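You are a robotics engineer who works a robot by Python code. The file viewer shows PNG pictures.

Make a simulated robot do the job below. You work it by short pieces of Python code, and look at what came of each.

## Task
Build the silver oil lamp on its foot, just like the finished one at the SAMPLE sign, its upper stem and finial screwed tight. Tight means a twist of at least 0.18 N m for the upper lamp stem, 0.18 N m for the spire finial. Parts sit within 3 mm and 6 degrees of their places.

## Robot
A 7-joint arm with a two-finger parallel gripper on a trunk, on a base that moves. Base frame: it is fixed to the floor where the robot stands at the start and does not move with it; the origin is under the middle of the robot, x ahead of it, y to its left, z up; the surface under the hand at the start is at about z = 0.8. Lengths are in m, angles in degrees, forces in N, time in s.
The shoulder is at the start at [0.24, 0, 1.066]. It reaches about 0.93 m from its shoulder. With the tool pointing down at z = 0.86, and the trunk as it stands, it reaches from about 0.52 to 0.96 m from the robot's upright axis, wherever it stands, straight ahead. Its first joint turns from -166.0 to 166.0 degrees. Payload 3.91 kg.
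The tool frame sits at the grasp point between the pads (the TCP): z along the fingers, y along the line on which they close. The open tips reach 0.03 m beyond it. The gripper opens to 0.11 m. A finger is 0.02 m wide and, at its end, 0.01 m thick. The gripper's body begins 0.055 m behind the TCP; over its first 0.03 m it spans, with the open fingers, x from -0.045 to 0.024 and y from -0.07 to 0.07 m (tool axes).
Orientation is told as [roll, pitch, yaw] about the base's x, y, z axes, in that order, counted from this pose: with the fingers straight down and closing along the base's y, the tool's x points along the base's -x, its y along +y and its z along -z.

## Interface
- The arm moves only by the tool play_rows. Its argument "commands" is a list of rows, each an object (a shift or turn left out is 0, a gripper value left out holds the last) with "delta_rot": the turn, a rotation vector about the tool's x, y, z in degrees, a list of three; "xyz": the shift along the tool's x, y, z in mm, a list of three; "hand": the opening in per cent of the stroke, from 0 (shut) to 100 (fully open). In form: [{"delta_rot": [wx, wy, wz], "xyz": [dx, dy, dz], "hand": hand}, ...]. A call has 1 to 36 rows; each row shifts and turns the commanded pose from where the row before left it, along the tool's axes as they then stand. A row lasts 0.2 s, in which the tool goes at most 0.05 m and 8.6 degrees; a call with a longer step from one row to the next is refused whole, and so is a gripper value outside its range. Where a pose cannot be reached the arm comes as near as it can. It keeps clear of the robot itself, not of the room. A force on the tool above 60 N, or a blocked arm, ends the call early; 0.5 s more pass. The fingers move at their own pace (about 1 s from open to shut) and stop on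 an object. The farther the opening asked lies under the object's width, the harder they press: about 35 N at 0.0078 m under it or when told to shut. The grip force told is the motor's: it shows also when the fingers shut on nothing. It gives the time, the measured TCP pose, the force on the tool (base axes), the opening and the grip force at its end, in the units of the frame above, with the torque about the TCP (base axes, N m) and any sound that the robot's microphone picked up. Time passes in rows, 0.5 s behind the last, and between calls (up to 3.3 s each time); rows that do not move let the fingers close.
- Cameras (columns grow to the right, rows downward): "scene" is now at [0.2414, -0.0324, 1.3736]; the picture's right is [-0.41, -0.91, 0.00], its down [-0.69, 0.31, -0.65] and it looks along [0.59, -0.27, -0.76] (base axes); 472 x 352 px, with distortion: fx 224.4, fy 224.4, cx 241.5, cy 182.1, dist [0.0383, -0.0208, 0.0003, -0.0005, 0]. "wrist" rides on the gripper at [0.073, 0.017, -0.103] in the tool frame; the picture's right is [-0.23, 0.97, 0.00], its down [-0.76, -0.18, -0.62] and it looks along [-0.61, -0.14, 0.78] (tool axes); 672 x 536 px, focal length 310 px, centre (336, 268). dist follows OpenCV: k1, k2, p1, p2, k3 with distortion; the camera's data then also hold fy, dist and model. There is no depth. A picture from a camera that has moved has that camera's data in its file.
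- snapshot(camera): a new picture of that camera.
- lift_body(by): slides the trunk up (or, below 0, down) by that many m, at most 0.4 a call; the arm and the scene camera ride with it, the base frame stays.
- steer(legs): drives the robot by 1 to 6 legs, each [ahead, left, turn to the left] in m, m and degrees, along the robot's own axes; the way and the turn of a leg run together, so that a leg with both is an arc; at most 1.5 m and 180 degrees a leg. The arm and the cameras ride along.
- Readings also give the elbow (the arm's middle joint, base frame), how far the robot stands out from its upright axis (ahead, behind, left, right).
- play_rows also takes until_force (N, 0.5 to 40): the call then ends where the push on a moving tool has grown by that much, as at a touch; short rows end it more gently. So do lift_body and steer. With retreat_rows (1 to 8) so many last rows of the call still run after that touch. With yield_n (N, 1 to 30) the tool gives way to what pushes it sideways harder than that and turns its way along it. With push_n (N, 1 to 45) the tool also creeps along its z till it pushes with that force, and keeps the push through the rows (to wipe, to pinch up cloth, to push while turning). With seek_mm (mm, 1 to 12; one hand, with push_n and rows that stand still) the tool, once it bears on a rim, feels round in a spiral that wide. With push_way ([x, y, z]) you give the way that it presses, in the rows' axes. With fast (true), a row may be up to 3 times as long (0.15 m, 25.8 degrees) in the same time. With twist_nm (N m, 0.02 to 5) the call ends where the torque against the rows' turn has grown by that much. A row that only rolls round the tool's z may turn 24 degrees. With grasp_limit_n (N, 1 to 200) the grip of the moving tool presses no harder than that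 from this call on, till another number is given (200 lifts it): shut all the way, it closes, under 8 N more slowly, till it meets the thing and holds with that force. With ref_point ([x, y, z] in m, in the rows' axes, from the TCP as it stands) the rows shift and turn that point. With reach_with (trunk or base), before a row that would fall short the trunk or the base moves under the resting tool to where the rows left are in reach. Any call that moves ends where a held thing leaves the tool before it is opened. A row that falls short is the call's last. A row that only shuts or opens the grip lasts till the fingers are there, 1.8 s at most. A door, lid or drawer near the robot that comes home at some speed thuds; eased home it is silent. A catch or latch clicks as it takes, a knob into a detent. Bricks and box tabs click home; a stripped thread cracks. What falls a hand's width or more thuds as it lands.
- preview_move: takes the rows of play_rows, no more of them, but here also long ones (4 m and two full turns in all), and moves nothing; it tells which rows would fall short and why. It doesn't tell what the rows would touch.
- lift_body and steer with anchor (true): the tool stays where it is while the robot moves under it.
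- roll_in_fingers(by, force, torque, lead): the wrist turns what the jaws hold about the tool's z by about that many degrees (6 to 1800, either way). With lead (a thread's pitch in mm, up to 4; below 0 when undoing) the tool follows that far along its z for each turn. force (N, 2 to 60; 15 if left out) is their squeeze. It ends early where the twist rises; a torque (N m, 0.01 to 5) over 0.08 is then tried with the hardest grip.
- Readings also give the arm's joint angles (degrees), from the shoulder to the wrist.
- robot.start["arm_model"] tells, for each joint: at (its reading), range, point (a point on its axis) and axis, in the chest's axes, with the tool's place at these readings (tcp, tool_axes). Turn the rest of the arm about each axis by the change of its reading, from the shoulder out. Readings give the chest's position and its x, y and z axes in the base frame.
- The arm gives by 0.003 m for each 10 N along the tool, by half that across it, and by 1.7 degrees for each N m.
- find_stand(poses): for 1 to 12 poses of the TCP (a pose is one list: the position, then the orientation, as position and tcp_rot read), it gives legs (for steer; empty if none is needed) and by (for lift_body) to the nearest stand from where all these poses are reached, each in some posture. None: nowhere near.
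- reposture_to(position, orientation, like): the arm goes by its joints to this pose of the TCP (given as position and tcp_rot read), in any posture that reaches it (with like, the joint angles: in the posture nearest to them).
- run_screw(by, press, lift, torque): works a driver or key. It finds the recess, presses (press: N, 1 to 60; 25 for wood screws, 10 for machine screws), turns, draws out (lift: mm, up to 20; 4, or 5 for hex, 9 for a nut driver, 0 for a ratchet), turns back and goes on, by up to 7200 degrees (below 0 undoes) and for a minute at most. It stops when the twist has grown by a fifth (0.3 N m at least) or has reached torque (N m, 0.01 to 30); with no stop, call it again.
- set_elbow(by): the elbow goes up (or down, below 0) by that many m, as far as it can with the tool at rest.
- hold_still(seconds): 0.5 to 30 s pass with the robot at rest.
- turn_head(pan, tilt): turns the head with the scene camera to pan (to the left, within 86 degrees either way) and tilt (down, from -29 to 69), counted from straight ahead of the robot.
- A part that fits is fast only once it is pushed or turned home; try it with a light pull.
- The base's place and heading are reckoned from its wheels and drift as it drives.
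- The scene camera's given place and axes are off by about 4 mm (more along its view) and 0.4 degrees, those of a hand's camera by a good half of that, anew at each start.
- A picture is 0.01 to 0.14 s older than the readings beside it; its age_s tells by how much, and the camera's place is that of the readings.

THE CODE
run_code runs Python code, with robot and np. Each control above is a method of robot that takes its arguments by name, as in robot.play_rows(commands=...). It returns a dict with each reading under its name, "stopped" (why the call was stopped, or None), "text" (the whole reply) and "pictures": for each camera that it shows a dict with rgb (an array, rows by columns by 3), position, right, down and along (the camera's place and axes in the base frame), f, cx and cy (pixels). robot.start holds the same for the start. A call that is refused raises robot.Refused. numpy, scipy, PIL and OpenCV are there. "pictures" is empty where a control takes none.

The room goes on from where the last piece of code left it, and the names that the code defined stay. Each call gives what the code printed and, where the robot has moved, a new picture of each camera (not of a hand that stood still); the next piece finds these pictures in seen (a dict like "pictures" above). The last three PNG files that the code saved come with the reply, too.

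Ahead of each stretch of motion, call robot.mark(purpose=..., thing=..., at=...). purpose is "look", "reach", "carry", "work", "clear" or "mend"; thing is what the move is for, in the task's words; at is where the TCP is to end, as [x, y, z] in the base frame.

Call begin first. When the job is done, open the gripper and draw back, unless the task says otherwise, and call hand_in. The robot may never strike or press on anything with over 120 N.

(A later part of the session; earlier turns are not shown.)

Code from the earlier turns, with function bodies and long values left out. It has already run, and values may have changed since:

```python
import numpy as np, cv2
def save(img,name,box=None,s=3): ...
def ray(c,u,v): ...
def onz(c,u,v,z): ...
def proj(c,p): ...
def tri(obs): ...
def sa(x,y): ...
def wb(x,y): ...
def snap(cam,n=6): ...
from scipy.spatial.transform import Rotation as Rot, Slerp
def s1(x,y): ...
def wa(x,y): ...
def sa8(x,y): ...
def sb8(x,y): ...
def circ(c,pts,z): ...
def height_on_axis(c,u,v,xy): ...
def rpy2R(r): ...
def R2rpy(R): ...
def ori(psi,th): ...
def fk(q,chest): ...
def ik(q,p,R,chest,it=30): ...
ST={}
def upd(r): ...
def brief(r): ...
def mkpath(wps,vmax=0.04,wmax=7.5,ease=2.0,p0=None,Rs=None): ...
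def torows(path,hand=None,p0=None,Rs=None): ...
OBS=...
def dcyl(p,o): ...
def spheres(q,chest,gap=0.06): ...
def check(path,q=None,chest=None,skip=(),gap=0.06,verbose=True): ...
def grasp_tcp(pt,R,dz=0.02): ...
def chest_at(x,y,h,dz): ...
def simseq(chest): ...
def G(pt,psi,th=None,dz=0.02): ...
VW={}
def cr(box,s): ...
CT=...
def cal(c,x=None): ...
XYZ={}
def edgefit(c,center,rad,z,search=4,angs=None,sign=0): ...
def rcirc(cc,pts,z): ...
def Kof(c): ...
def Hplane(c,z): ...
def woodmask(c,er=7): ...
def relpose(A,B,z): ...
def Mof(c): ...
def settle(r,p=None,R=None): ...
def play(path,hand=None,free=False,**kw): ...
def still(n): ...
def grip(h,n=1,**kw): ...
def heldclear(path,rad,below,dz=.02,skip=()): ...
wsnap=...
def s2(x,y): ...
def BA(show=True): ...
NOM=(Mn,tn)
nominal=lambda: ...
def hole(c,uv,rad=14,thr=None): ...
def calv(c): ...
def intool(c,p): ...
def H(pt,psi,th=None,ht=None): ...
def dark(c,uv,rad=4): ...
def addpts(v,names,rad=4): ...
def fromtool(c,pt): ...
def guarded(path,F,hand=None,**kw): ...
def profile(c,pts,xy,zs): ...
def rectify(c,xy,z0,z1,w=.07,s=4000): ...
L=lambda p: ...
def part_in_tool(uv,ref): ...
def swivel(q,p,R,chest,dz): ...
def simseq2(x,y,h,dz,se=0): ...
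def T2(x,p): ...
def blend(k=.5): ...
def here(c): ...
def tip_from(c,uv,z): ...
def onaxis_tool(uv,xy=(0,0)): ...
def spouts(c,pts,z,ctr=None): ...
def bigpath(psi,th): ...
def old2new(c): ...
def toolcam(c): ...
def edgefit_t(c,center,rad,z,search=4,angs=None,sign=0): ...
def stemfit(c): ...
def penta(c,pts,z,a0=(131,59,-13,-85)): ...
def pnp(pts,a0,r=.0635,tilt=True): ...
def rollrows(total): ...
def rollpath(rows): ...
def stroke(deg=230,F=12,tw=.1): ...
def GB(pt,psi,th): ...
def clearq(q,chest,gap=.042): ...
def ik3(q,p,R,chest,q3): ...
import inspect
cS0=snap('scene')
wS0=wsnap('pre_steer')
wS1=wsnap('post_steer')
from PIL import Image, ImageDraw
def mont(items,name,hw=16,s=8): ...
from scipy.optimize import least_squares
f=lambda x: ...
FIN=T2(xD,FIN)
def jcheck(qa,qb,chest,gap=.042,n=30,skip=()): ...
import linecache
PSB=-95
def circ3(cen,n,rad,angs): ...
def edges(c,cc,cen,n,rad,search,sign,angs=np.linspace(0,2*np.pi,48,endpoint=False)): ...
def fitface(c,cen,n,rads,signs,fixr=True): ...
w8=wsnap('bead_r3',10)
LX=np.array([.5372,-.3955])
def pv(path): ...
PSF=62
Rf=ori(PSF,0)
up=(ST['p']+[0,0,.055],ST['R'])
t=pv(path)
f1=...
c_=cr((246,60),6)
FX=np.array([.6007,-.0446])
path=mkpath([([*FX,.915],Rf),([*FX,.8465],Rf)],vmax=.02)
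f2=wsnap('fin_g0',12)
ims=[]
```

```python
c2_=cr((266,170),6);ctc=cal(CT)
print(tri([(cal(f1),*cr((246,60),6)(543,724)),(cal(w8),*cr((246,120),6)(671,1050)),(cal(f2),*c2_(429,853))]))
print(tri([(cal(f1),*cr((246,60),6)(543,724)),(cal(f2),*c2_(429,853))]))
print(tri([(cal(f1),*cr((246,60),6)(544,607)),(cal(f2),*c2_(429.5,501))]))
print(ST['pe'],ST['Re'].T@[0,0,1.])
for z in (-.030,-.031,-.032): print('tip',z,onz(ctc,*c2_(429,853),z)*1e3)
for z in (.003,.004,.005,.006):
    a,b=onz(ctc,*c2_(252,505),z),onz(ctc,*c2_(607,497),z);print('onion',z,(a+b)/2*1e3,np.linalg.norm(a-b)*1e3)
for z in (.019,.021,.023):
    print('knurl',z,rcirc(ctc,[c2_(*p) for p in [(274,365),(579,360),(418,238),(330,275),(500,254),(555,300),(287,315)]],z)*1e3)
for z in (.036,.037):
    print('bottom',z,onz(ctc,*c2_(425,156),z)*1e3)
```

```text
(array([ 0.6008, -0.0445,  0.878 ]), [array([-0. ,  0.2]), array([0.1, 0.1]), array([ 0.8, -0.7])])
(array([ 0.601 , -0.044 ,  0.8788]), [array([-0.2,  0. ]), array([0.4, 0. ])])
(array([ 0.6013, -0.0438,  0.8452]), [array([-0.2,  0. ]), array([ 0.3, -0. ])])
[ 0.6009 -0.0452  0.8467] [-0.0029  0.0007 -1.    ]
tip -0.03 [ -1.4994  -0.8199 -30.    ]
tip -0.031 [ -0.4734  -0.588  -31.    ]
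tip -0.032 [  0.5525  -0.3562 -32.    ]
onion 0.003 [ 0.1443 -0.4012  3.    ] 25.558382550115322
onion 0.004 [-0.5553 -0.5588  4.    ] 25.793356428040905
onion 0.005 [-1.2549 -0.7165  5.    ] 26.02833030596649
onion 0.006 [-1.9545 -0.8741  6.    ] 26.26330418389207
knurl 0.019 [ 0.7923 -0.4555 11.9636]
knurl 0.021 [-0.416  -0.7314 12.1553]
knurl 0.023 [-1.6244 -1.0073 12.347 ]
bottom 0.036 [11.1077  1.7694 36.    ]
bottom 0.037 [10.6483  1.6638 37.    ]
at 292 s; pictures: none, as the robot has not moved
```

```python
p1=ST['p']+ST['R']@[-.0005,-.0003,.0024]
r=play([(p1,ST['R'])])
f3=wsnap('fin_g1',10)
r=grip(0,n=3,grasp_limit_n=30);f4=wsnap('fin_g2',10);zg=ST['pe'][2];UP_T=ST['Re'].T@[0,0,1.]
robot.mark(purpose="carry",thing="spire finial",at=[float(LX[0]),float(LX[1]),1.133])
r=play(mkpath([(ST['p']+[0,0,.02],ST['R'])],vmax=.01));f5=wsnap('fin_g3',10)
save(np.hstack([c['rgb'][180:330,298:378] for c in (f3,f4,f5)]),'w.png',None,6); print(zg)
```

```text
reading-cmd [-0.3  1.7 -0.7] cam-cmd [-0.6  1.8 -0. ] fk-cmd [-0.5  0.9 -1. ] rot [-0.16 -0.    0.03]
{'stopped': None, 'time_s': 292.7, 'position': [0.5999, -0.0432, 0.8434], 'tcp_rot': [0.0, -0.1, -117.9], 'wrist_force': [0.5, -0.6, 0.5], 'ft_torque': [0.02, 0.0, 0.01], 'finger_gap': 0.0398, 'grip_force': 0.1, 'joint angles': [-117.4, 76.3, 93.7, 94.4, 103.9, 87.5, -62.8], 'elbow': [0.2398, -0.0757, 1.0714], 'chest position': [0.1395, -0.3849, 1.16]} {"joints allow a turn about the tool's z of": [230.0, -120.0]}
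reading-cmd [-0.3  1.6 -0.8] cam-cmd [-0.6  1.7 -0.1] fk-cmd [-0.5  0.9 -1. ] rot [-0.15  0.01  0.03]
{'stopped': None, 'time_s': 294.2, 'position': [0.5999, -0.0433, 0.8433], 'tcp_rot': [0.0, -0.1, -117.9], 'wrist_force': [0.1, -0.2, 0.4], 'ft_torque': [-0.02, -0.07, -0.03], 'finger_gap': 0.0243, 'grip_force': 27.1, 'joint angles': [-117.4, 76.3, 93.7, 94.4, 103.9, 87.5, -62.8], 'elbow': [0.2398, -0.0757, 1.0714], 'chest position': [0.1395, -0.3849, 1.16]} {'mean force': [-0.01, 0.05, -0.05], "joints allow a turn about the tool's z of": [230.0, -120.0]}
reading-cmd [ 0.3 -0.1 -1.5] cam-cmd [-1.   1.1 -1.2] fk-cmd [-0.5  2.2 -1.8] rot [0.01 0.06 0.04]
{'stopped': None, 'time_s': 295.7, 'position': [0.6005, -0.045, 0.8626], 'tcp_rot': [0.0, -0.1, -117.9], 'wrist_force': [0.1, 0.2, 0.1], 'ft_torque': [-0.02, 0.0, 0.01], 'finger_gap': 0.0243, 'grip_force': 27.5, 'joint angles': [-117.1, 82.7, 96.6, 95.3, 97.9, 84.2, -64.1], 'elbow': [0.2406, -0.0645, 1.1103], 'chest position': [0.1395, -0.3837, 1.1586]} {"joints allow a turn about the tool's z of": [230.0, -80.0]}
0.8436415245609021
at 296 s; pictures: scene, wrist, w.png
```

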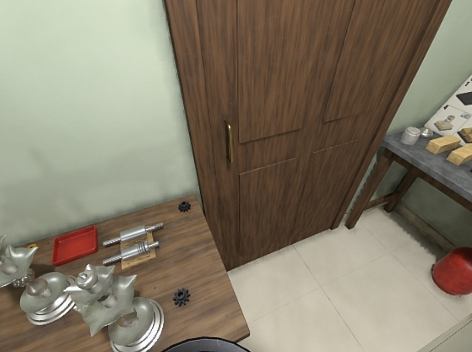

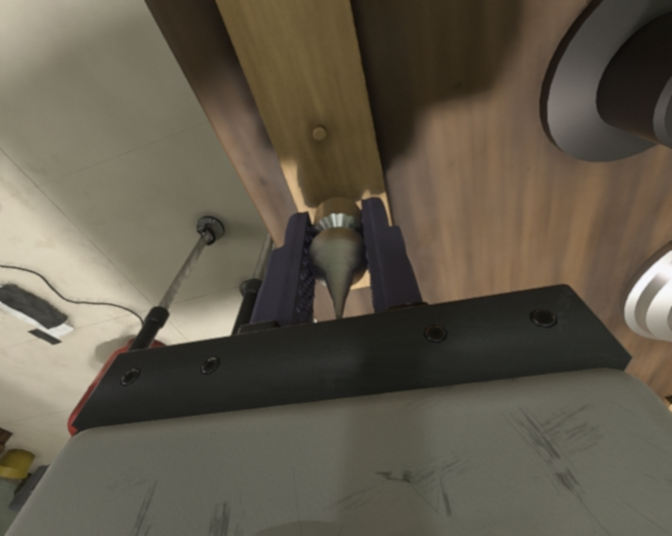

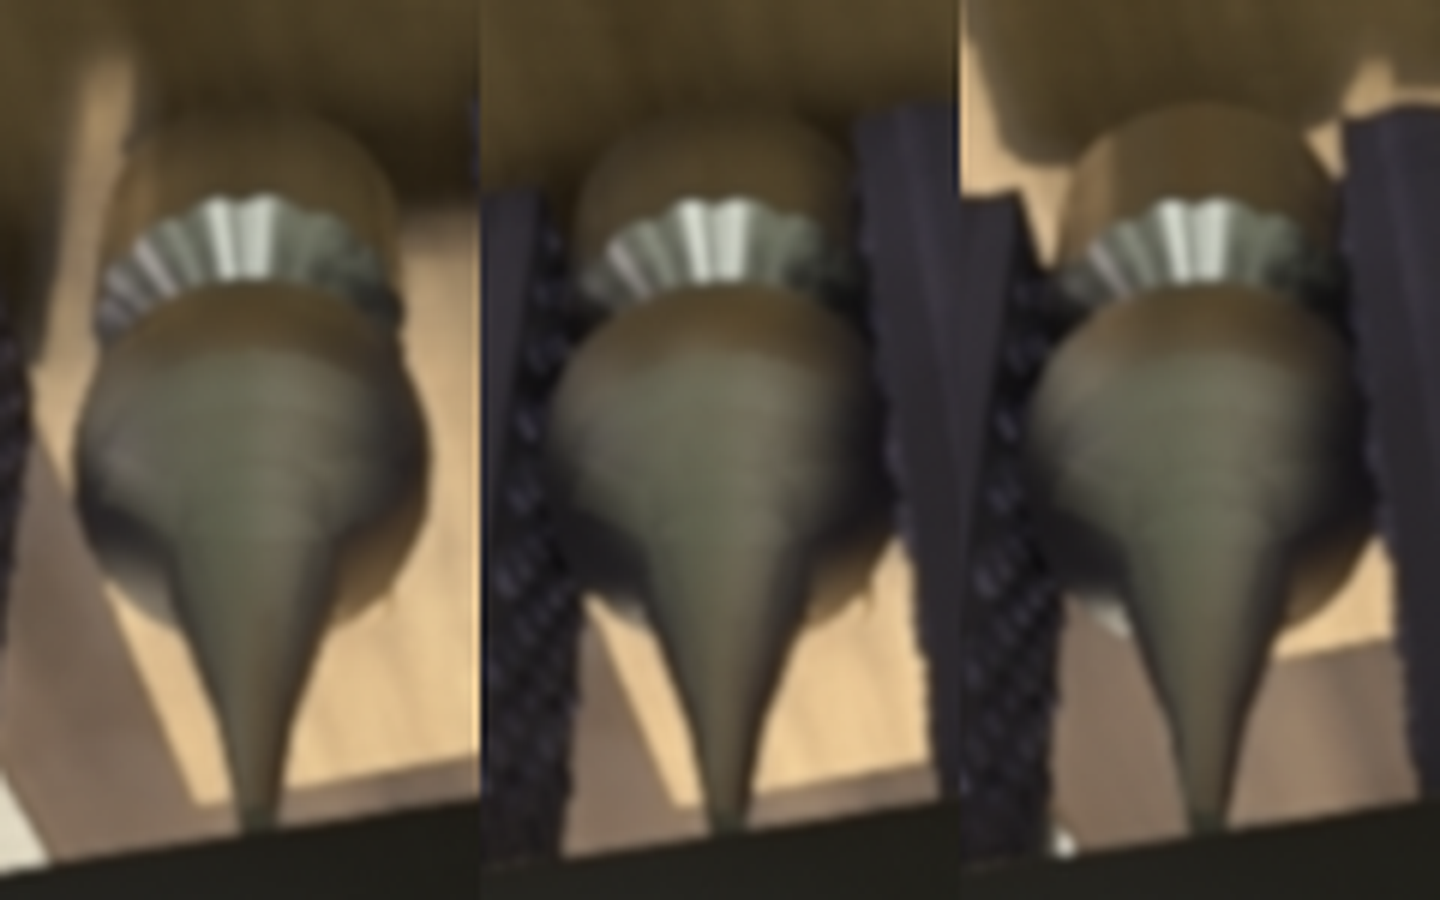

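```python
def shift(ca,cb,box,m=8):
    A=cv2.resize(ca['rgb'][box[1]:box[3],box[0]:box[2]],None,fx=10,fy=10,interpolation=cv2.INTER_CUBIC)
    B=cv2.resize(cb['rgb'][box[1]-m:box[3]+m,box[0]-m:box[2]+m],None,fx=10,fy=10,interpolation=cv2.INTER_CUBIC)
    R_=cv2.matchTemplate(B,A,cv2.TM_CCOEFF_NORMED);_,s,_,l=cv2.minMaxLoc(R_);return np.array(l)/10-m,round(s,3)
bx=(320,204,352,228)
for c in (f3,f4,f5):
    s_,sc=shift(f2,c,bx);u0=np.array([336,216.]);dz=f2['pe'][2]-zg
    a=onz(ctc,*u0,.019);b=onz(ctc,*(u0+s_),.019-dz);print(s_,sc,(b-a)*1e3)
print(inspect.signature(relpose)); print(relpose(f2,f3,.80))
for c in (f2,f3):
    for z in ((.004,) if c is f2 else (.0005,.001,.002)):
        print(z,edgefit_t(c,np.array([-.0005,0,0]),.0129,z,search=3,angs=np.r_[np.arange(65,135,5),np.arange(-115,-50,5)])[0]*1e3)
for z in (.0335,.0345): print(z,edgefit_t(f5,np.array([-.0005,0,0]),.0121,z,search=3,angs=np.arange(-70,80,6))[0]*1e3)
save(f5['rgb'],'w.png',(298,180,378,330),8)
```

```text
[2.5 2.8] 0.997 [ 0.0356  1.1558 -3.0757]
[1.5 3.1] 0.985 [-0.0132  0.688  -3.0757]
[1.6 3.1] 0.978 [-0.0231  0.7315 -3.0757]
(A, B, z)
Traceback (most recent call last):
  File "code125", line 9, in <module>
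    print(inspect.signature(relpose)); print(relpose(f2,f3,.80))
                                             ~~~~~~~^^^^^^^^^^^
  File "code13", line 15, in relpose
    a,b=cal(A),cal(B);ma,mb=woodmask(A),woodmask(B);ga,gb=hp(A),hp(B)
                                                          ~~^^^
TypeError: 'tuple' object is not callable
at 296 s; pictures: none, as the robot has not moved
```

```python
for c in (f2,f3):
    for z in ((.003,.004,.005) if c is f2 else (.0,.001,.002)):
        print(z,edgefit_t(c,np.array([-.0005,0,0]),.0129,z,search=3,angs=np.r_[np.arange(65,135,5),np.arange(-115,-50,5)])[0]*1e3)
for z in (.0325,.0335,.0345): print(z,edgefit_t(f5,np.array([-.0005,0,0]),.0121,z,search=3,angs=np.arange(-70,80,6))[0]*1e3)
Bt=np.array([-.0006,.0001,.0336])
OBS.pop('finial',None)
for PSL in (62,40):
    Rsc=ori(PSL,0)
    path=mkpath([(ST['p']+[0,0,.06],ST['R']),([.585,-.09,1.08],ori(62+(PSL-62)*.2,0)),([.55,-.28,1.185],ori(62+(PSL-62)*.7,0)),([*LX,1.172],Rsc)],vmax=.028,wmax=5,ease=4)
    q=check(path,gap=.025);heldclear(path,.013,0,.0336); print(pv(path))
print(proj(ctc,[[0,0,1.172-1.104],[.012,.002,.0336]]))
```

```text
0.003 [-0.6389 -0.6856 13.0047]
0.004 [-0.6635 -0.6768 12.9891]
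0.005 [-1.1432 -0.7958 13.0694]
0.0 [-1.2731  0.3807 13.0026]
0.001 [-1.4095  0.3162 13.056 ]
0.002 [-1.3435  0.3529 13.0101]
0.0325 [ 0.1147  0.0091 12.1533]
0.0335 [-0.4223 -0.0831 12.2244]
0.0345 [-1.0237 -0.1975 12.3582]
rows 24 ikerr 0.0001 q [-104.  116.   61.  128.   52.   94. -118.] elbow [ 0.3119 -0.1159  1.3324] [((0.037, 'finger', 23), 'rod'), ((0.047, 'body', 0), 'torch'), ((0.048, 'finger', 23), 'bead'), ((0.072, 'finger', 23), 'sb')]
held [((0.033, 23), 'rod'), ((0.046, 23), 'bead'), ((0.07, 23), 'sb'), ((0.089, 23), 'collar')]
would fall short: row 8, 9, 10, 11, 12, 13, 14, 15, 16, 17, 18, 19, 20, 21, 22, 23, 24 (row 8: the arm would meet the robot's body; short by 0.026 m and 0.0 degrees; another posture of the arm reaches the last pose; with reach_with the robot looks for a place from which the rows are in reach)
rows 24 ikerr 0.0001 q [-102.  114.   61.  128.   53.   96.  -97.] elbow [ 0.3212 -0.1111  1.3187] [((0.037, 'finger', 23), 'rod'), ((0.047, 'body', 0), 'torch'), ((0.048, 'finger', 23), 'bead'), ((0.072, 'finger', 23), 'sb')]
held [((0.033, 23), 'rod'), ((0.046, 23), 'bead'), ((0.07, 23), 'sb'), ((0.089, 23), 'collar')]
would fall short: row 8, 9, 10, 11, 12, 13, 14, 15, 16, 17, 18, 19 (row 8: the arm would meet the robot's body; short by 0.023 m and 1.0 degrees; another posture of the arm reaches the last pose; with reach_with the robot looks for a place from which the rows are in reach)
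[[337.6254 189.4843]
 [336.3837 195.9025]]
at 296 s; pictures: scene, wrist
```

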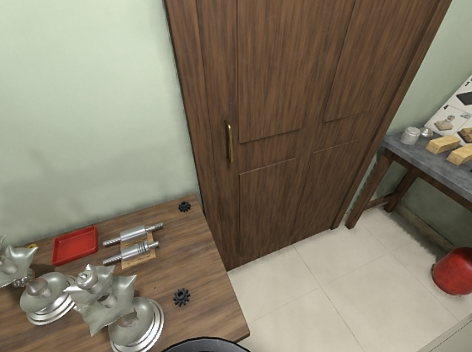

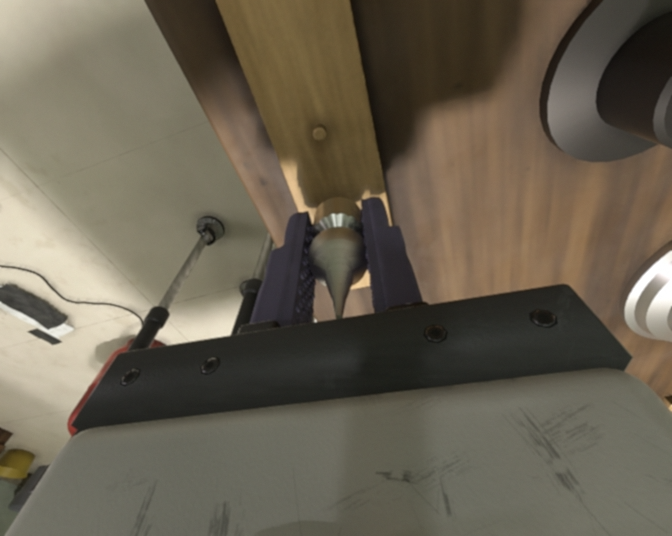

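```python
def carry(PSL,wp,v=.04):
    return mkpath([(ST['p']+[0,0,.04],ST['R'])]+[(p,ori(62+(PSL-62)*(i+1)/(len(wp)+1),0)) for i,p in enumerate(wp)]+[([*LX,1.172],ori(PSL,0))],vmax=v,wmax=8,ease=2)
for PSL in (62,30,0,-30,-60):
    for wp in ([[.60,-.16,1.04],[.565,-.29,1.17]],):
        path=carry(PSL,wp); print(PSL,end=' '); q=check(path,gap=.025)
        print('   ',pv(path)[:160])
        p4=[([*LX,1.135],ori(PSL,0))]+[(np.r_[LX,1.135],ori(p,0)) for p in np.arange(PSL-24,-225,-24)]
        print('   ',len(path)+len(p4),pv(path+[(np.array(a),b) for a,b in p4])[:200])
print(robot.find_stand(poses=[L(np.r_[ST['p'],R2rpy(ST['R'])]),L(np.r_[LX,1.172,R2rpy(ori(62,0))]),L(np.r_[LX,1.125,R2rpy(ori(-200,0))])]))
for dh,back in ((20,0),(25,0),(30,0),(25,.04)):
    q=ST['q']
    for t in np.linspace(0,1,12):
        chn=chest_at(.011-back*t*.98,-.3309+back*t*.18,-23+dh*t,.092);q,e=ik(q,ST['p'],ST['R'],chn)
    print('turn',dh,back,np.round(q),e,clearq(q,chn,.025))
    path=carry(62,[[.595,-.14,1.05],[.56,-.29,1.175]]);q=check(path,q=q,chest=chn,gap=.025)
    q=check([(np.r_[LX,1.13],ori(p,0)) for p in np.arange(62,-225,-20)],q=q,chest=chn,gap=.025,skip=('rod','bead','sb','collar'))
```

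```text
62 rows 15 ikerr 0.0000 q [-102.  113.   60.  128.   54.   97. -120.] elbow [ 0.3235 -0.1101  1.3155] [((0.037, 'finger', 14), 'rod'), ((0.044, 'body', 2), 'torch'), ((0.048, 'finger', 13), 'bead'), ((0.072, 'finger', 14), 'sb')]
    every row is in reach
    27 every row is in reach
30 rows 15 ikerr 0.0000 q [-100.  110.   59.  128.   55.   99.  -90.] elbow [ 0.3357 -0.1057  1.2979] [((0.036, 'finger', 13), 'rod'), ((0.045, 'body', 2), 'torch'), ((0.048, 'finger', 13), 'bead'), ((0.072, 'finger', 14), 'sb')]
    every row is in reach
    26 every row is in reach
0 rows 15 ikerr 0.0000 q [-98. 107.  58. 128.  56. 102. -62.] elbow [ 0.3471 -0.1029  1.2815] [((0.035, 'finger', 13), 'rod'), ((0.045, 'body', 2), 'torch'), ((0.048, 'finger', 13), 'bead'), ((0.072, 'finger', 14), 'sb')]
    every row is in reach
    25 every row is in reach
-30 rows 16 ikerr 0.0000 q [-97. 104.  57. 128.  57. 105. -34.] elbow [ 0.3578 -0.1015  1.2665] [((0.035, 'finger', 14), 'rod'), ((0.046, 'body', 2), 'torch'), ((0.048, 'finger', 14), 'bead'), ((0.071, 'finger', 12), 'sb')]
    every row is in reach
    25 every row is in reach
-60 rows 19 ikerr 0.0001 q [-95. 102.  56. 128.  58. 107.  -5.] elbow [ 0.3675 -0.1011  1.2528] [((0.036, 'finger', 16), 'rod'), ((0.046, 'body', 2), 'torch'), ((0.048, 'finger', 17), 'bead'), ((0.071, 'finger', 14), 'sb')]
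    every row is in reach
    26 every row is in reach
{'stopped': None, 'text': 'legs: []\nby: 0.0', 'legs': [], 'by': 0.0, 'pictures': {}}
turn 20 0 [-100.   82.   98.  110.  101.   86.  -77.] 4.21970655626482e-07 ((np.float64(0.09036621797169002), 'torch'), (np.float64(0.04709586337809002), 'torch'))
rows 15 ikerr 0.0000 q [ -71.  116.   59.  131.   51.   93. -134.] elbow [ 0.3984 -0.0641  1.3349] [((0.037, 'finger', 14), 'rod'), ((0.045, 'body', 2), 'torch'), ((0.048, 'finger', 14), 'bead'), ((0.072, 'finger', 14), 'sb')]
rows 15 ikerr 0.0000 q [-55.  88.  55. 135.  65. 115. 130.] elbow [ 0.4948 -0.0767  1.1694] [((0.103, 'finger', 14), 'bb'), ((0.157, 'cam', 1), 'sample'), ((0.176, 'finger', 14), 'vaseon'), ((0.184, 'body', 14), 'sample_sb')]
turn 25 0 [-94.  81.  98. 113. 101.  86. -80.] 9.728186375853025e-07 ((np.float64(0.09036594999022245), 'torch'), (np.float64(0.04709579041964214), 'torch'))
rows 15 ikerr 0.0000 q [ -61.  117.   60.  130.   51.   93. -137.] elbow [ 0.4196 -0.0559  1.3358] [((0.037, 'finger', 14), 'rod'), ((0.045, 'body', 2), 'torch'), ((0.048, 'finger', 14), 'bead'), ((0.072, 'finger', 14), 'sb')]
rows 15 ikerr 0.0000 q [-46.  89.  56. 134.  65. 115. 126.] elbow [ 0.5141 -0.0746  1.1696] [((0.103, 'finger', 14), 'bb'), ((0.157, 'cam', 1), 'sample'), ((0.176, 'finger', 14), 'vaseon'), ((0.178, 'upper', 14), 'torch')]
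turn 30 0 [-88.  81.  98. 115. 102.  87. -83.] 1.937193003188777e-06 ((np.float64(0.09036586352884694), 'torch'), (np.float64(0.04709567626839728), 'torch'))
rows 15 ikerr 0.0000 q [ -51.  116.   61.  129.   52.   93. -141.] elbow [ 0.4399 -0.0496  1.335 ] [((0.037, 'finger', 14), 'rod'), ((0.045, 'body', 2), 'torch'), ((0.048, 'finger', 14), 'bead'), ((0.072, 'finger', 14), 'sb')]
rows 15 ikerr 0.0000 q [-37.  89.  56. 133.  66. 115. 124.] elbow [ 0.5298 -0.0737  1.1701] [((0.103, 'finger', 14), 'bb'), ((0.157, 'cam', 1), 'sample'), ((0.165, 'upper', 12), 'torch'), ((0.176, 'finger', 14), 'vaseon')]
turn 25 0.04 [-88.  81.  97. 108. 101.  86. -81.] 1.1662733930862217e-06 ((np.float64(0.0903662497803389), 'torch'), (np.float64(0.04709604696479973), 'torch'))
rows 15 ikerr 0.0000 q [ -55.  114.   64.  124.   56.   96. -136.] elbow [ 0.4123 -0.0608  1.3197] [((0.037, 'finger', 14), 'rod'), ((0.045, 'body', 2), 'torch'), ((0.048, 'finger', 14), 'bead'), ((0.072, 'finger', 14), 'sb')]
rows 15 ikerr 0.0000 q [-44.  89.  58. 128.  70. 115. 132.] elbow [ 0.4835 -0.0771  1.172 ] [((0.103, 'finger', 14), 'bb'), ((0.157, 'cam', 1), 'sample'), ((0.176, 'finger', 14), 'vaseon'), ((0.184, 'body', 14), 'sample_sb')]
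at 296 s; pictures: scene, wrist
```

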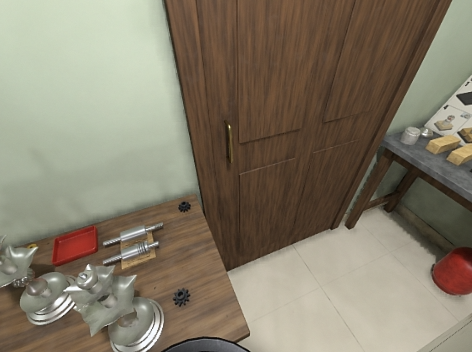

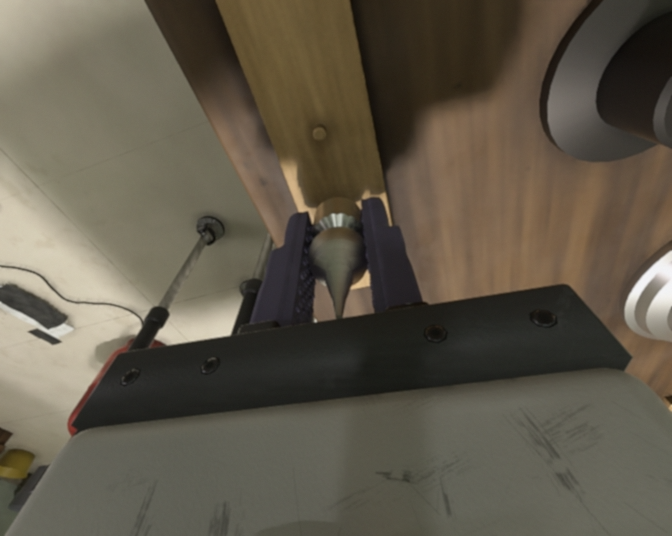

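```python
for nm,c,b,pts in (('wS0',wS0,[.0761,-.0803],[(458,66),(484,175),(421,160),(533,86)]),('wS1',wS1,[.011,-.3309],[(458,66),(484,175),(533,86)]),('f1',f1,[.011,-.3309],[(218,215),(283,189),(315,259)]),('f2',f2,[.011,-.3309],[(208,231)])):
    for uv in pts:
        p=onz(cal(c),*uv,0.02);d=p[:2]-b;print(nm,uv,np.round(p,3),'r %.3f az %.0f'%(np.linalg.norm(d),np.degrees(np.arctan2(d[1],d[0]))+23))
c=snap('scene');save(c['rgb'],'s.png',(130,270,330,352),5)
print('table leg foot',onz(cal(cS0),273,337,0.0))
save(f1['rgb'],'w.png',(0,130,360,430),3)
```

```text
wS0 (458, 66) [ 0.134 -0.291  0.02 ] r 0.219 az -52
wS0 (484, 175) [-0.005  0.121  0.02 ] r 0.217 az 135
wS0 (421, 160) [0.257 0.015 0.02 ] r 0.204 az 51
wS0 (533, 86) [-0.133 -0.187  0.02 ] r 0.235 az -130
wS1 (458, 66) [ 0.067 -0.541  0.02 ] r 0.218 az -52
wS1 (484, 175) [-0.071 -0.128  0.02 ] r 0.218 az 135
wS1 (533, 86) [-0.2   -0.437  0.02 ] r 0.236 az -130
f1 (218, 215) [-0.065 -0.126  0.02 ] r 0.219 az 133
f1 (283, 189) [ 0.2   -0.215  0.02 ] r 0.221 az 55
f1 (315, 259) [ 0.071 -0.519  0.02 ] r 0.197 az -49
f2 (208, 231) [-0.067 -0.127  0.02 ] r 0.218 az 134
table leg foot [ 0.3806 -0.5537  0.    ]
at 296 s; pictures: s.png, w.png
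```

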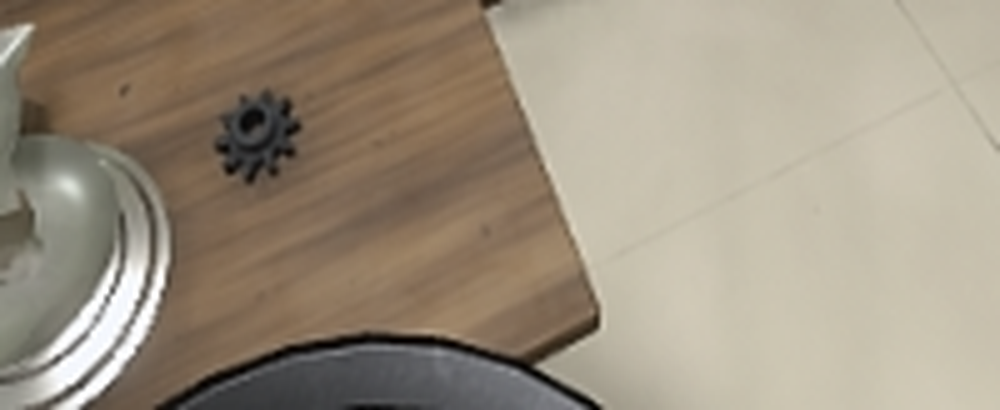

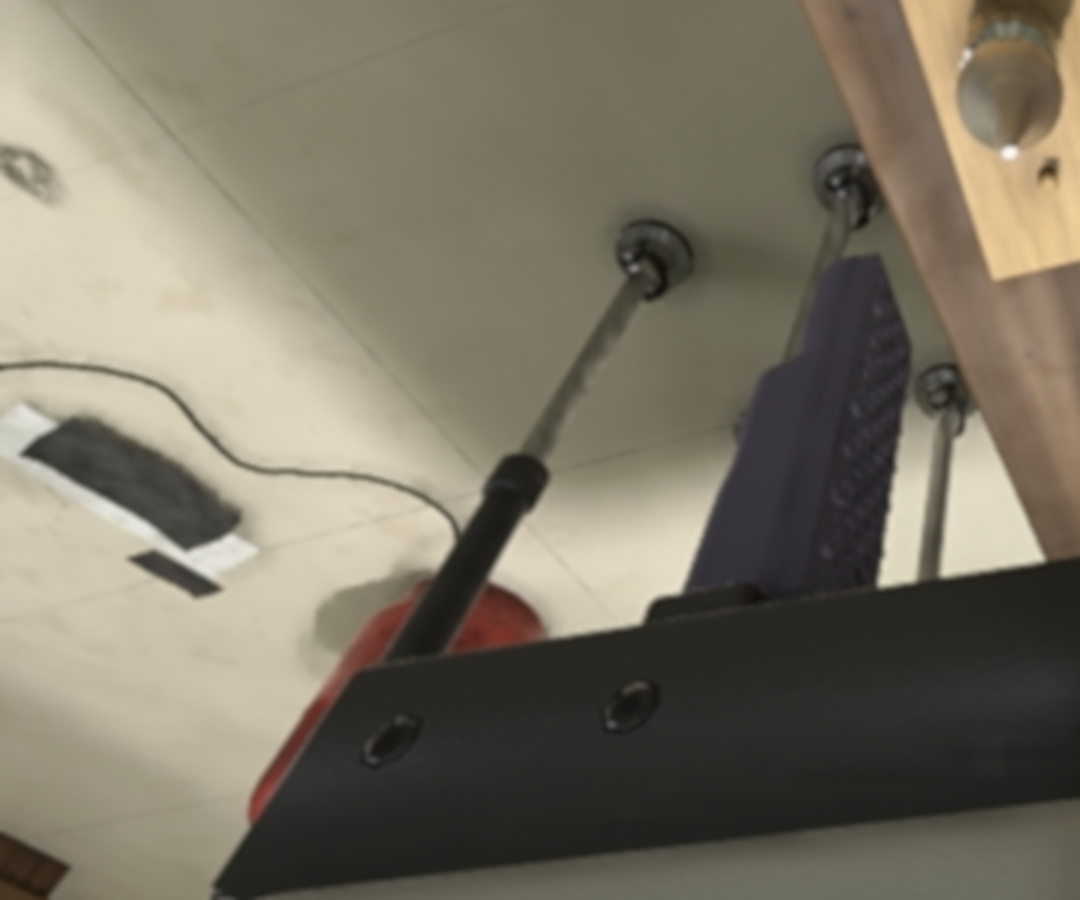

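```python
robot.mark(purpose="carry",thing="spire finial",at=[float(LX[0]),float(LX[1]),1.133])
r=robot.steer(legs=[[0,0,25]],anchor=True); settle(r); print(r['text'])
f6=wsnap('fin_g4',10); print(shift(f5,f6,bx), shift(f5,f6,(308,121,332,145),m=25))
cS2=snap('scene',10); save(cS2['rgb'],'s.png',(60,150,290,330),4)
print((proj(cal(cS2),[[*LX,1.1035],[*OBS['sample'][:2],1.158],XYZ['gear']])+.5-[60,150])*4)
path=mkpath([(ST['p']+[0,0,.04],ST['R']),([.59,-.14,1.06],ori(62,0)),([.555,-.29,1.178],ori(62,0)),([*LX,1.178],ori(62,0))],vmax=.028,wmax=5,ease=4)
q=check(path,gap=.025);heldclear(path,.013,0,.0336); print(pv(path))
```

```text
pose from readings [ 0.6039 -0.0523  0.8639] [ 0.6038 -0.0527  0.8649]
{'stopped': None, 'time_s': 299.8, 'position': [0.6039, -0.0523, 0.8639], 'tcp_rot': [-0.2, 0.0, -118.5], 'wrist_force': [0.2, -0.4, -0.6], 'ft_torque': [0.0, -0.01, 0.01], 'finger_gap': 0.0243, 'grip_force': 27.2, 'joint angles': [-94.0, 81.2, 98.1, 113.2, 101.4, 86.2, -80.4], 'elbow': [0.2536, 0.0308, 1.1004], 'chest position': [0.1515, -0.3276, 1.1598]} {}
time_s: 299.8
position: [0.6039, -0.0523, 0.8639]
tcp_rot: [-0.2, 0.0, -118.5]
wrist_force: [0.2, -0.4, -0.6]
ft_torque: [0.0, -0.01, 0.01]
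finger_gap: 0.0243
grip_force: 27.2
joint angles: [-94.0, 81.2, 98.1, 113.2, 101.4, 86.2, -80.4]
elbow: [0.2536, 0.0308, 1.1004]
trunk travel left (down, up): [-0.676, 0.007]
robot x, y, heading: [0.0084, -0.3297, 1.2]
stands out: [0.675, 0.34, 0.423, 0.34]
chest position: [0.1515, -0.3276, 1.1598]
chest axes: [[0.9998, 0.0209, -0.0001], [-0.0209, 0.9998, 0.0], [0.0001, 0.0, 1.0]]
head pan, tilt: [-24.0, 43.9]
(array([0., 0.]), 0.996) (array([-11.6,  -6.5]), 0.955)
[[585.4516 293.8646]
 [265.5143   4.6983]
 [795.0189 495.9915]]
rows 23 ikerr 0.0001 q [ -63.  118.   59.  130.   50.   93. -136.] elbow [ 0.4127 -0.0582  1.3426] [((0.042, 'body', 3), 'torch'), ((0.043, 'finger', 22), 'rod'), ((0.054, 'finger', 20), 'bead'), ((0.078, 'finger', 22), 'sb')]
held [((0.039, 21), 'rod'), ((0.052, 20), 'bead'), ((0.076, 19), 'sb'), ((0.095, 20), 'collar')]
every row is in reach
at 300 s; pictures: scene, wrist, s.png
```

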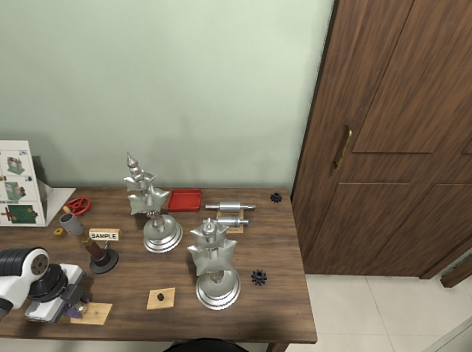

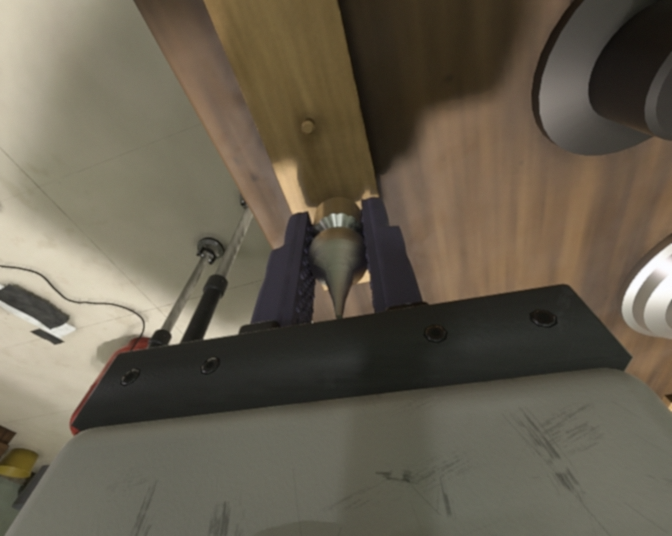

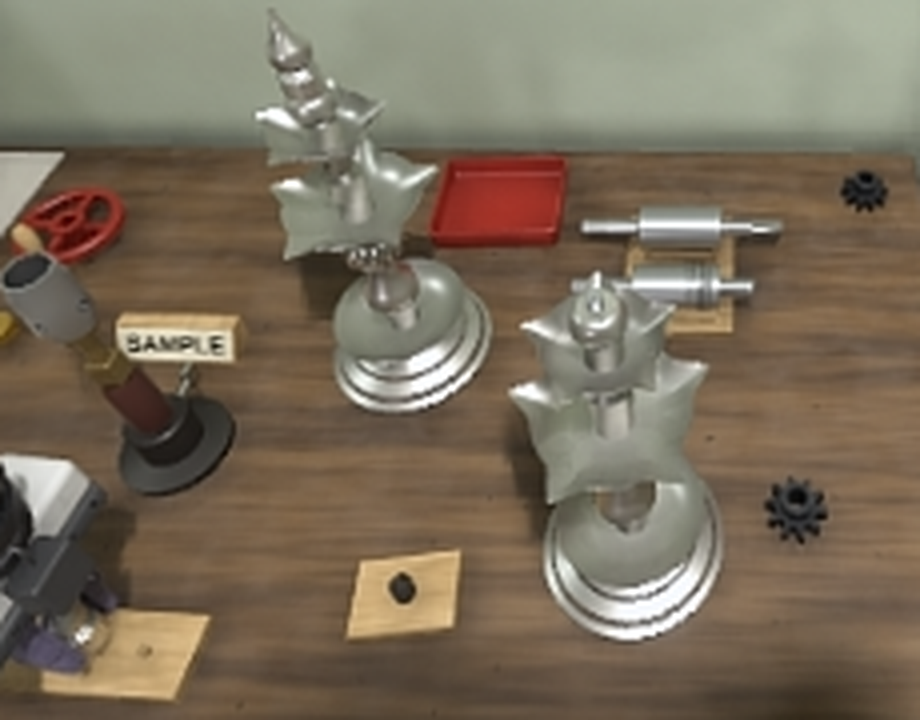

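```python
cs_=cr((60,150),4)
t_=onz(cal(cS2),*cs_(595,293),1.1035);print(t_, onz(cal(cS2),*dark(cS2,cs_(797,496),3),XYZ['gear'][2])-XYZ['gear'])
LXo=LX.copy();LX=LX+.75*(t_[:2]-LX);print(LX)
PSL=62;Rsc=ori(PSL,0)
path=mkpath([(ST['p']+[0,0,.04],ST['R']),([.59,-.14,1.06],Rsc),([.555,-.29,1.178],Rsc),([*LX,1.178],Rsc)],vmax=.028,wmax=5,ease=4)
t=pv(path);print(t)
if t.startswith('every'):
    r=play(path)
    f7=wsnap('fin_r1',12); print(shift(f5,f7,bx)); save(f7['rgb'],'w.png',(266,110,416,290),6)
    print((proj(cal(f7),[[*LX,1.1035],[*LX,1.0915]])+.5-[266,110])*6)
```

```text
[ 0.5359 -0.4001  1.1035] [-0.0014 -0.0016  0.    ]
[ 0.5362 -0.3989]
every row is in reach
reading-cmd [-1.   0.4 -1. ] cam-cmd [-2.4  0.1 -1.5] fk-cmd [-1.4 -0.6 -1.6] rot [-0.02  0.06 -0.18]
{'stopped': None, 'time_s': 304.9, 'position': [0.5352, -0.3985, 1.177], 'tcp_rot': [-0.1, 0.0, -118.1], 'wrist_force': [-1.1, -0.6, -0.7], 'ft_torque': [0.01, 0.03, -0.01], 'finger_gap': 0.0243, 'grip_force': 27.0, 'joint angles': [-59.2, 112.6, 58.2, 130.2, 52.3, 97.2, -140.7], 'elbow': [0.4404, -0.052, 1.3176], 'chest position': [0.1514, -0.3276, 1.16]} {"joints allow a turn about the tool's z of": [320.0, -40.0]}
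(array([-0.1, -0.2]), 0.778)
[[438.6013 450.9241]
 [438.0859 404.7204]]
at 305 s; pictures: scene, wrist, w.png
```

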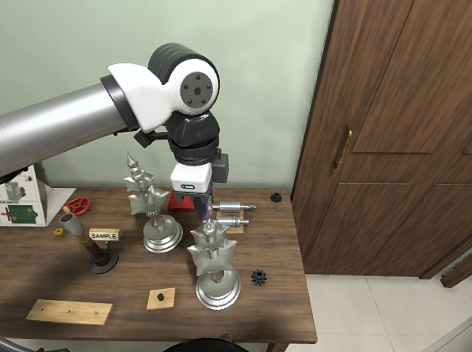

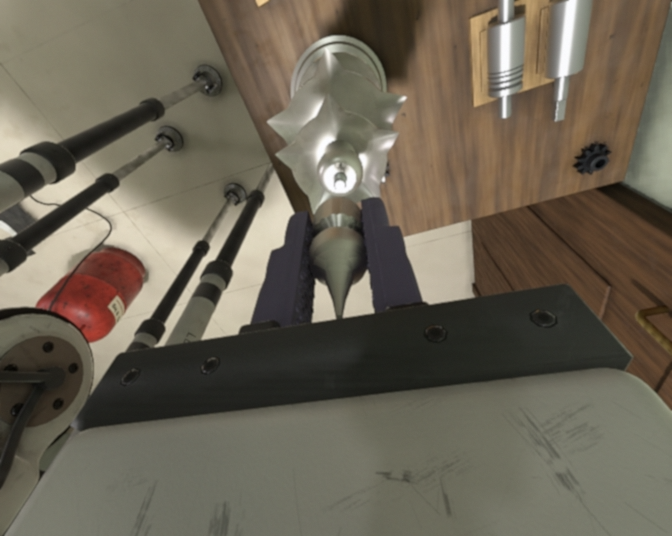

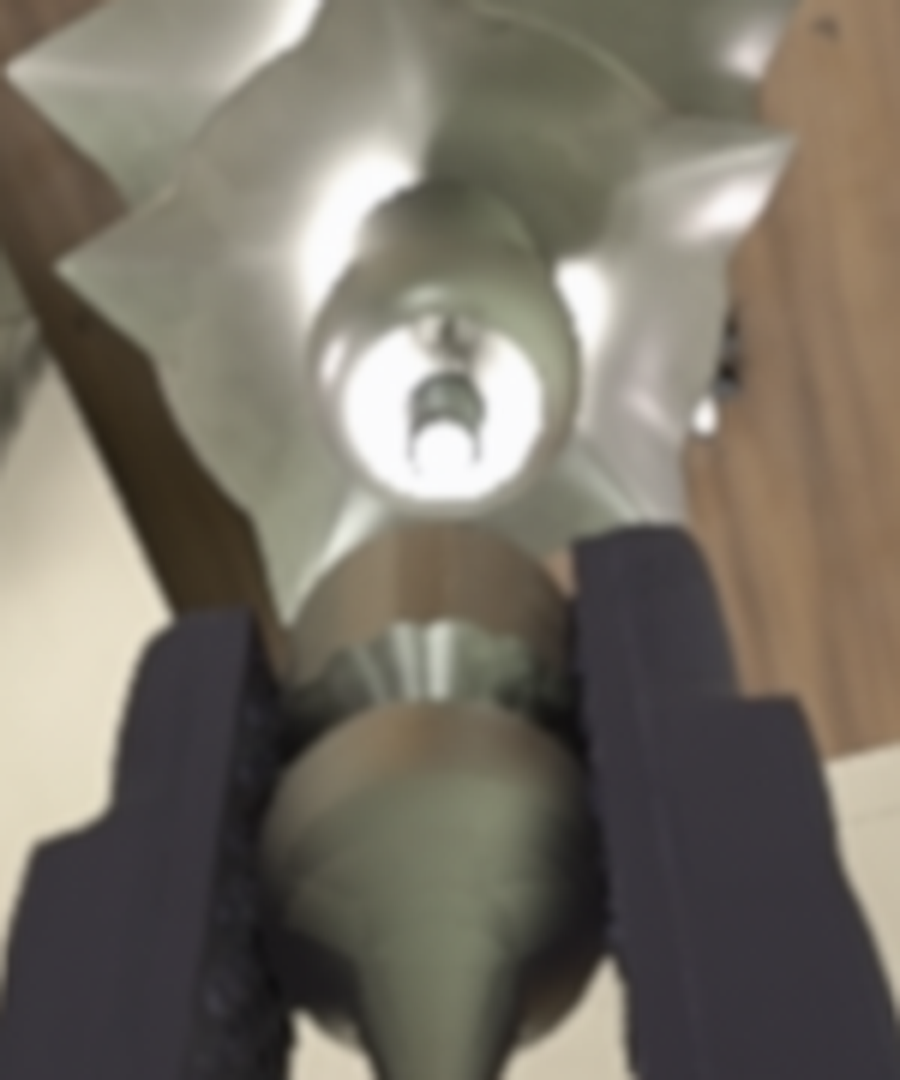

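```python
c7=cr((266,110),6)
def at_pe(c):
    d=dict(c);d['position']=c['pe']+c['tR']@NOM[1];return cal(d)
k7=at_pe(f7)
tipw=onz(k7,*c7(446,452),1.1033);print('tip',tipw,'bead',onz(k7,*c7(443,408),1.0912),'cmd frame',tip_from(f7,c7(446,452),1.1033))
sp7=[c7(*p) for p in [(55,268),(795,138),(287,628)]]
for z in (1.064,1.066,1.068):
    S_=np.array([onz(k7,*p,z) for p in sp7]);print(z,np.linalg.norm(S_[:,:2]-tipw[:2],axis=1),np.degrees(np.arctan2(*(S_[:,:2]-tipw[:2]).T[::-1])))
tg=tipw[:2]+.5*(ST['p']-ST['pe'])[:2];print(tg)
path=mkpath([H([*tg,1.12],PSL,0,Bt),H([*tg,1.1075],PSL,0,Bt)],vmax=.012)
r=play(path)
f8=wsnap('fin_r2',12); save(f8['rgb'],'w.png',(236,80,446,290),5); save(f7['rgb'],'w0.png',(236,80,446,290),5)
print('bottom',ST['pe']+ST['Re']@Bt)
```

```text
tip [ 0.5358 -0.3991  1.1033] bead [ 0.5355 -0.3992  1.0912] cmd frame [ 0.5374 -0.3996  1.1033]
1.064 [0.0455 0.0438 0.0462] [ 132.0539  -14.1587 -157.2199]
1.066 [0.0452 0.0437 0.0452] [ 131.1624  -13.3165 -157.6375]
1.068 [0.0449 0.0436 0.0441] [ 130.2589  -12.471  -158.0751]
[ 0.5367 -0.3993]
reading-cmd [-0.7 -0.4 -0.9] cam-cmd [-0.9 -0.3 -3.1] fk-cmd [-0.2 -0.7 -1.8] rot [ 0.1  -0.   -0.02]
{'stopped': None, 'time_s': 306.3, 'position': [0.5362, -0.3991, 1.1402], 'tcp_rot': [-0.1, 0.0, -118.1], 'wrist_force': [-0.2, 0.5, -0.6], 'ft_torque': [-0.04, 0.01, -0.02], 'finger_gap': 0.0243, 'grip_force': 27.3, 'joint angles': [-59.4, 111.0, 63.0, 133.8, 56.5, 93.4, -141.2], 'elbow': [0.4424, -0.0508, 1.3073], 'chest position': [0.1515, -0.3276, 1.16]} {"joints allow a turn about the tool's z of": [320.0, -40.0]}
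bottom [ 0.5359 -0.3996  1.1055]
at 306 s; pictures: scene, wrist, w.png, w0.png
```

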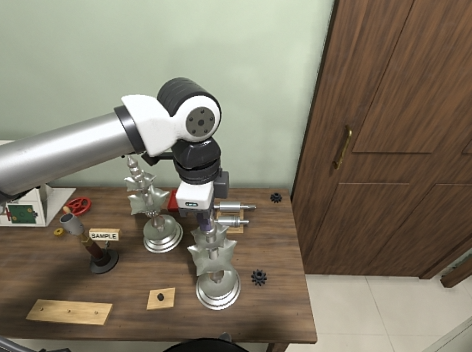

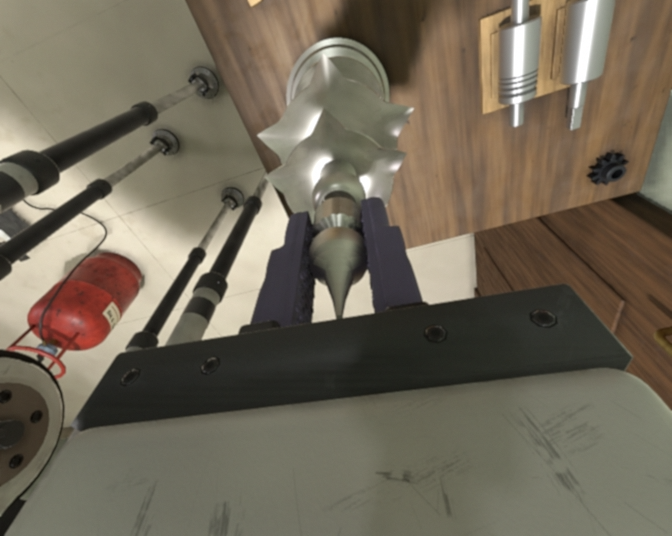

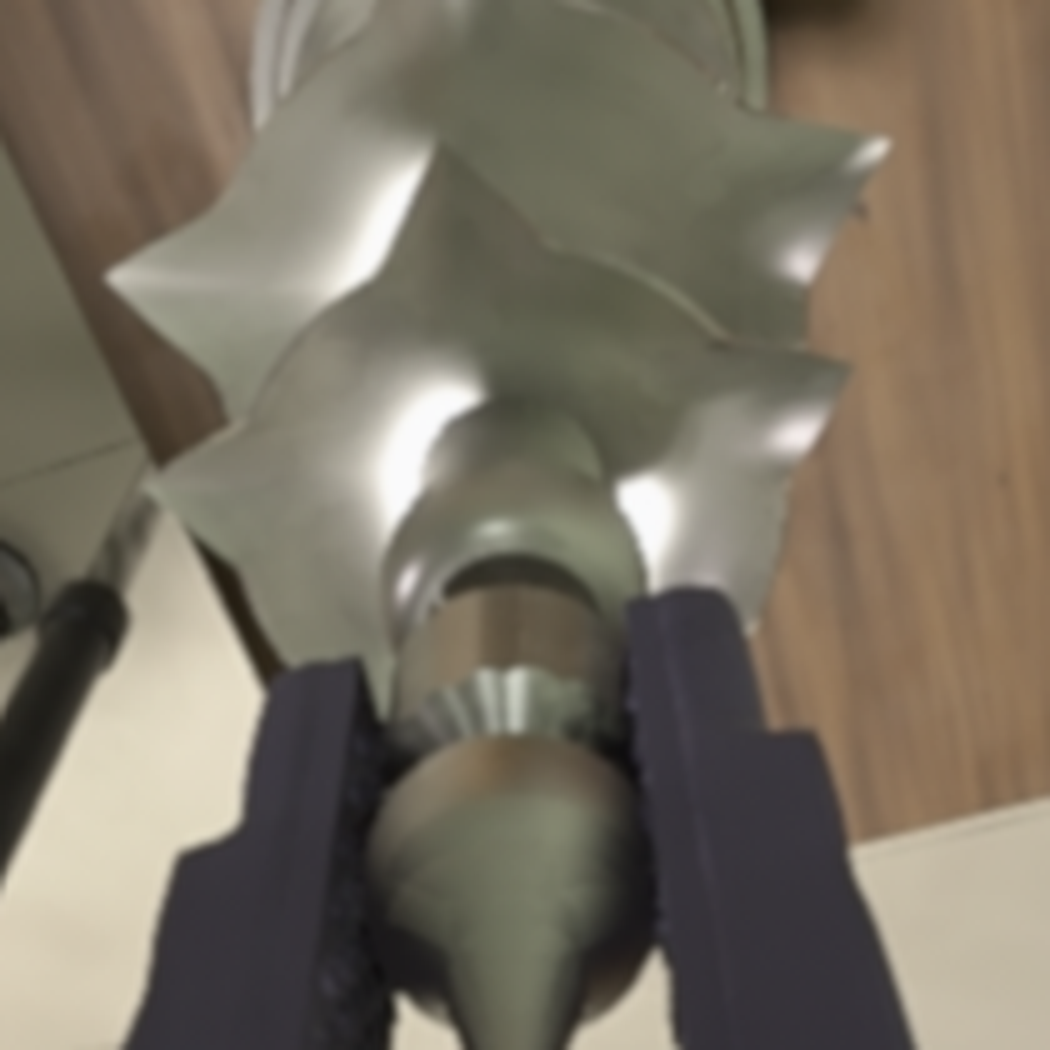

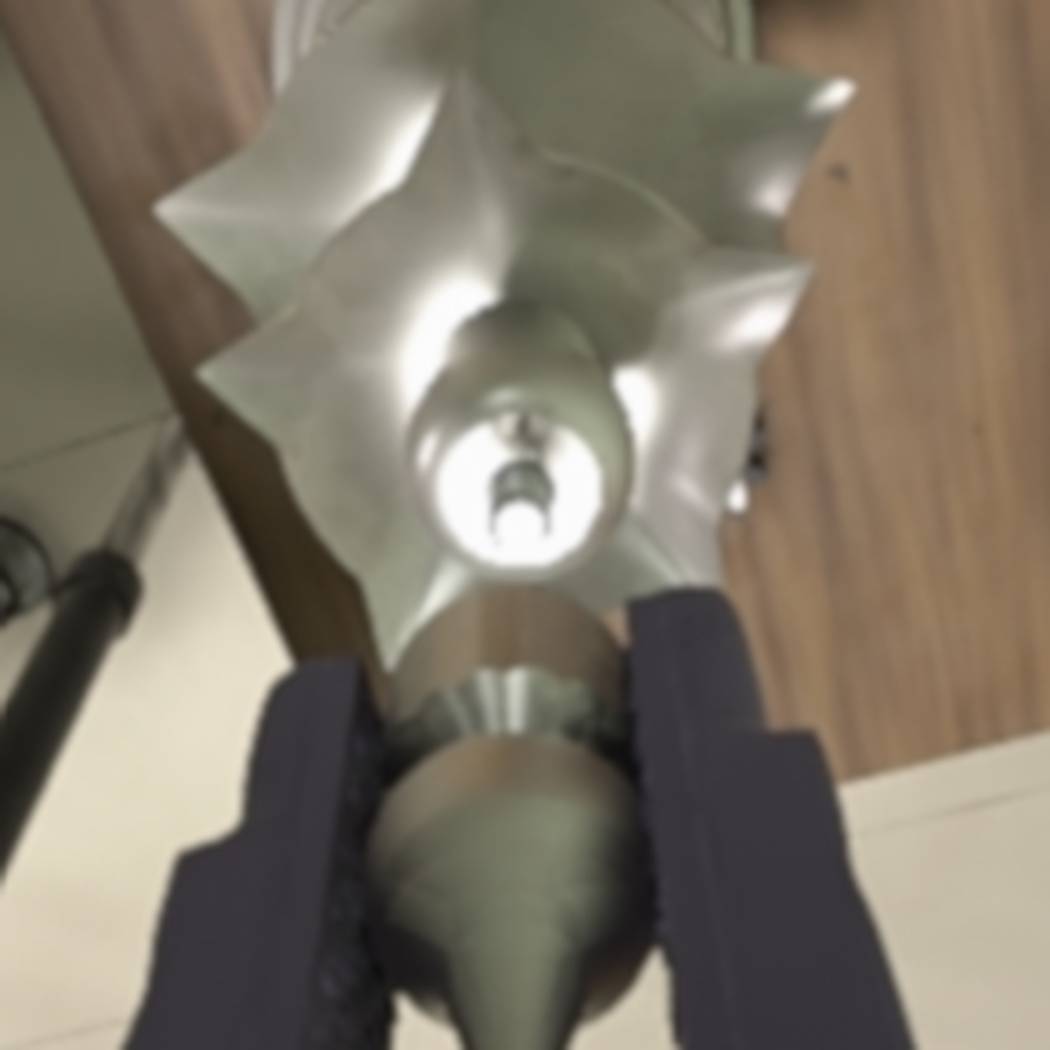

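```python
c8=cr((236,80),5)
A7=[(195,373,1.067),(814,264,1.067),(153,208,.992),(855,82,.992)]
P7=np.array([onz(k7,*c8(a,b),z) for a,b,z in A7])
extra=[]
for b_,z in (((575,143,610,175),.82),((470,12,495,35),.81),((470,85,490,112),.81),((545,100,570,126),.83)):
    u0=np.array([(b_[0]+b_[2]-1)/2,(b_[1]+b_[3]-1)/2])
    try:
        s_,sc=shift(f7,f8,b_,m=min(20,b_[1]));print(s_,sc)
        if sc>.9: extra.append((onz(k7,*u0,z),u0+s_))
    except Exception as e: print(e)
def locate(c,pts,P_,extra=()):
    def res(x):
        d=at_pe(c);d['position']=d['position']+x[:3]/1e3
        M=Rot.from_rotvec(x[3:],degrees=True)
        for k in ('right','down','along'): d[k]=M.apply(d[k])
        o=[(proj(d,P_)-np.array(pts)).ravel()/.3]+[(proj(d,p)[0]-u)/.5 for p,u in extra]
        return np.r_[np.concatenate(o),x[3:]/.1,x[:3]/1.5]
    s=least_squares(res,np.zeros(6));x=s.x;M=Rot.from_rotvec(x[3:],degrees=True).as_matrix();R=M@c['tR']
    p=c['pe']+c['tR']@NOM[1]+x[:3]/1e3-R@NOM[1];print('corr',np.round(x,2),np.round(s.fun,1));return p,R
p8,R8=locate(f8,[c8(*p) for p in [(143,483),(852,367),(104,277),(890,140)]],P7,extra)
print('bottom - tip',(p8+R8@Bt-tipw)*1e3,'tip in tool',R8.T@(tipw-p8)*1e3)
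```

```text
[15.8 10. ] 0.943
[10.4  1.3] 0.966
[9.4 7. ] 0.967
[15.8  8. ] 0.975
corr [ 0.41  0.71  1.26 -0.07  0.07 -0.14] [-1.9  1.7  0.6 -0.9  1.8 -0.8  0.1 -0.8 -0.2  0.4  1.   1.3 -0.1 -0.1
 -1.4  0.3 -0.7  0.7 -1.4  0.3  0.5  0.8]
bottom - tip [0.1643 0.2361 3.605 ] tip in tool [-0.8856  0.0715 37.2051]
at 306 s; pictures: none, as the robot has not moved
```

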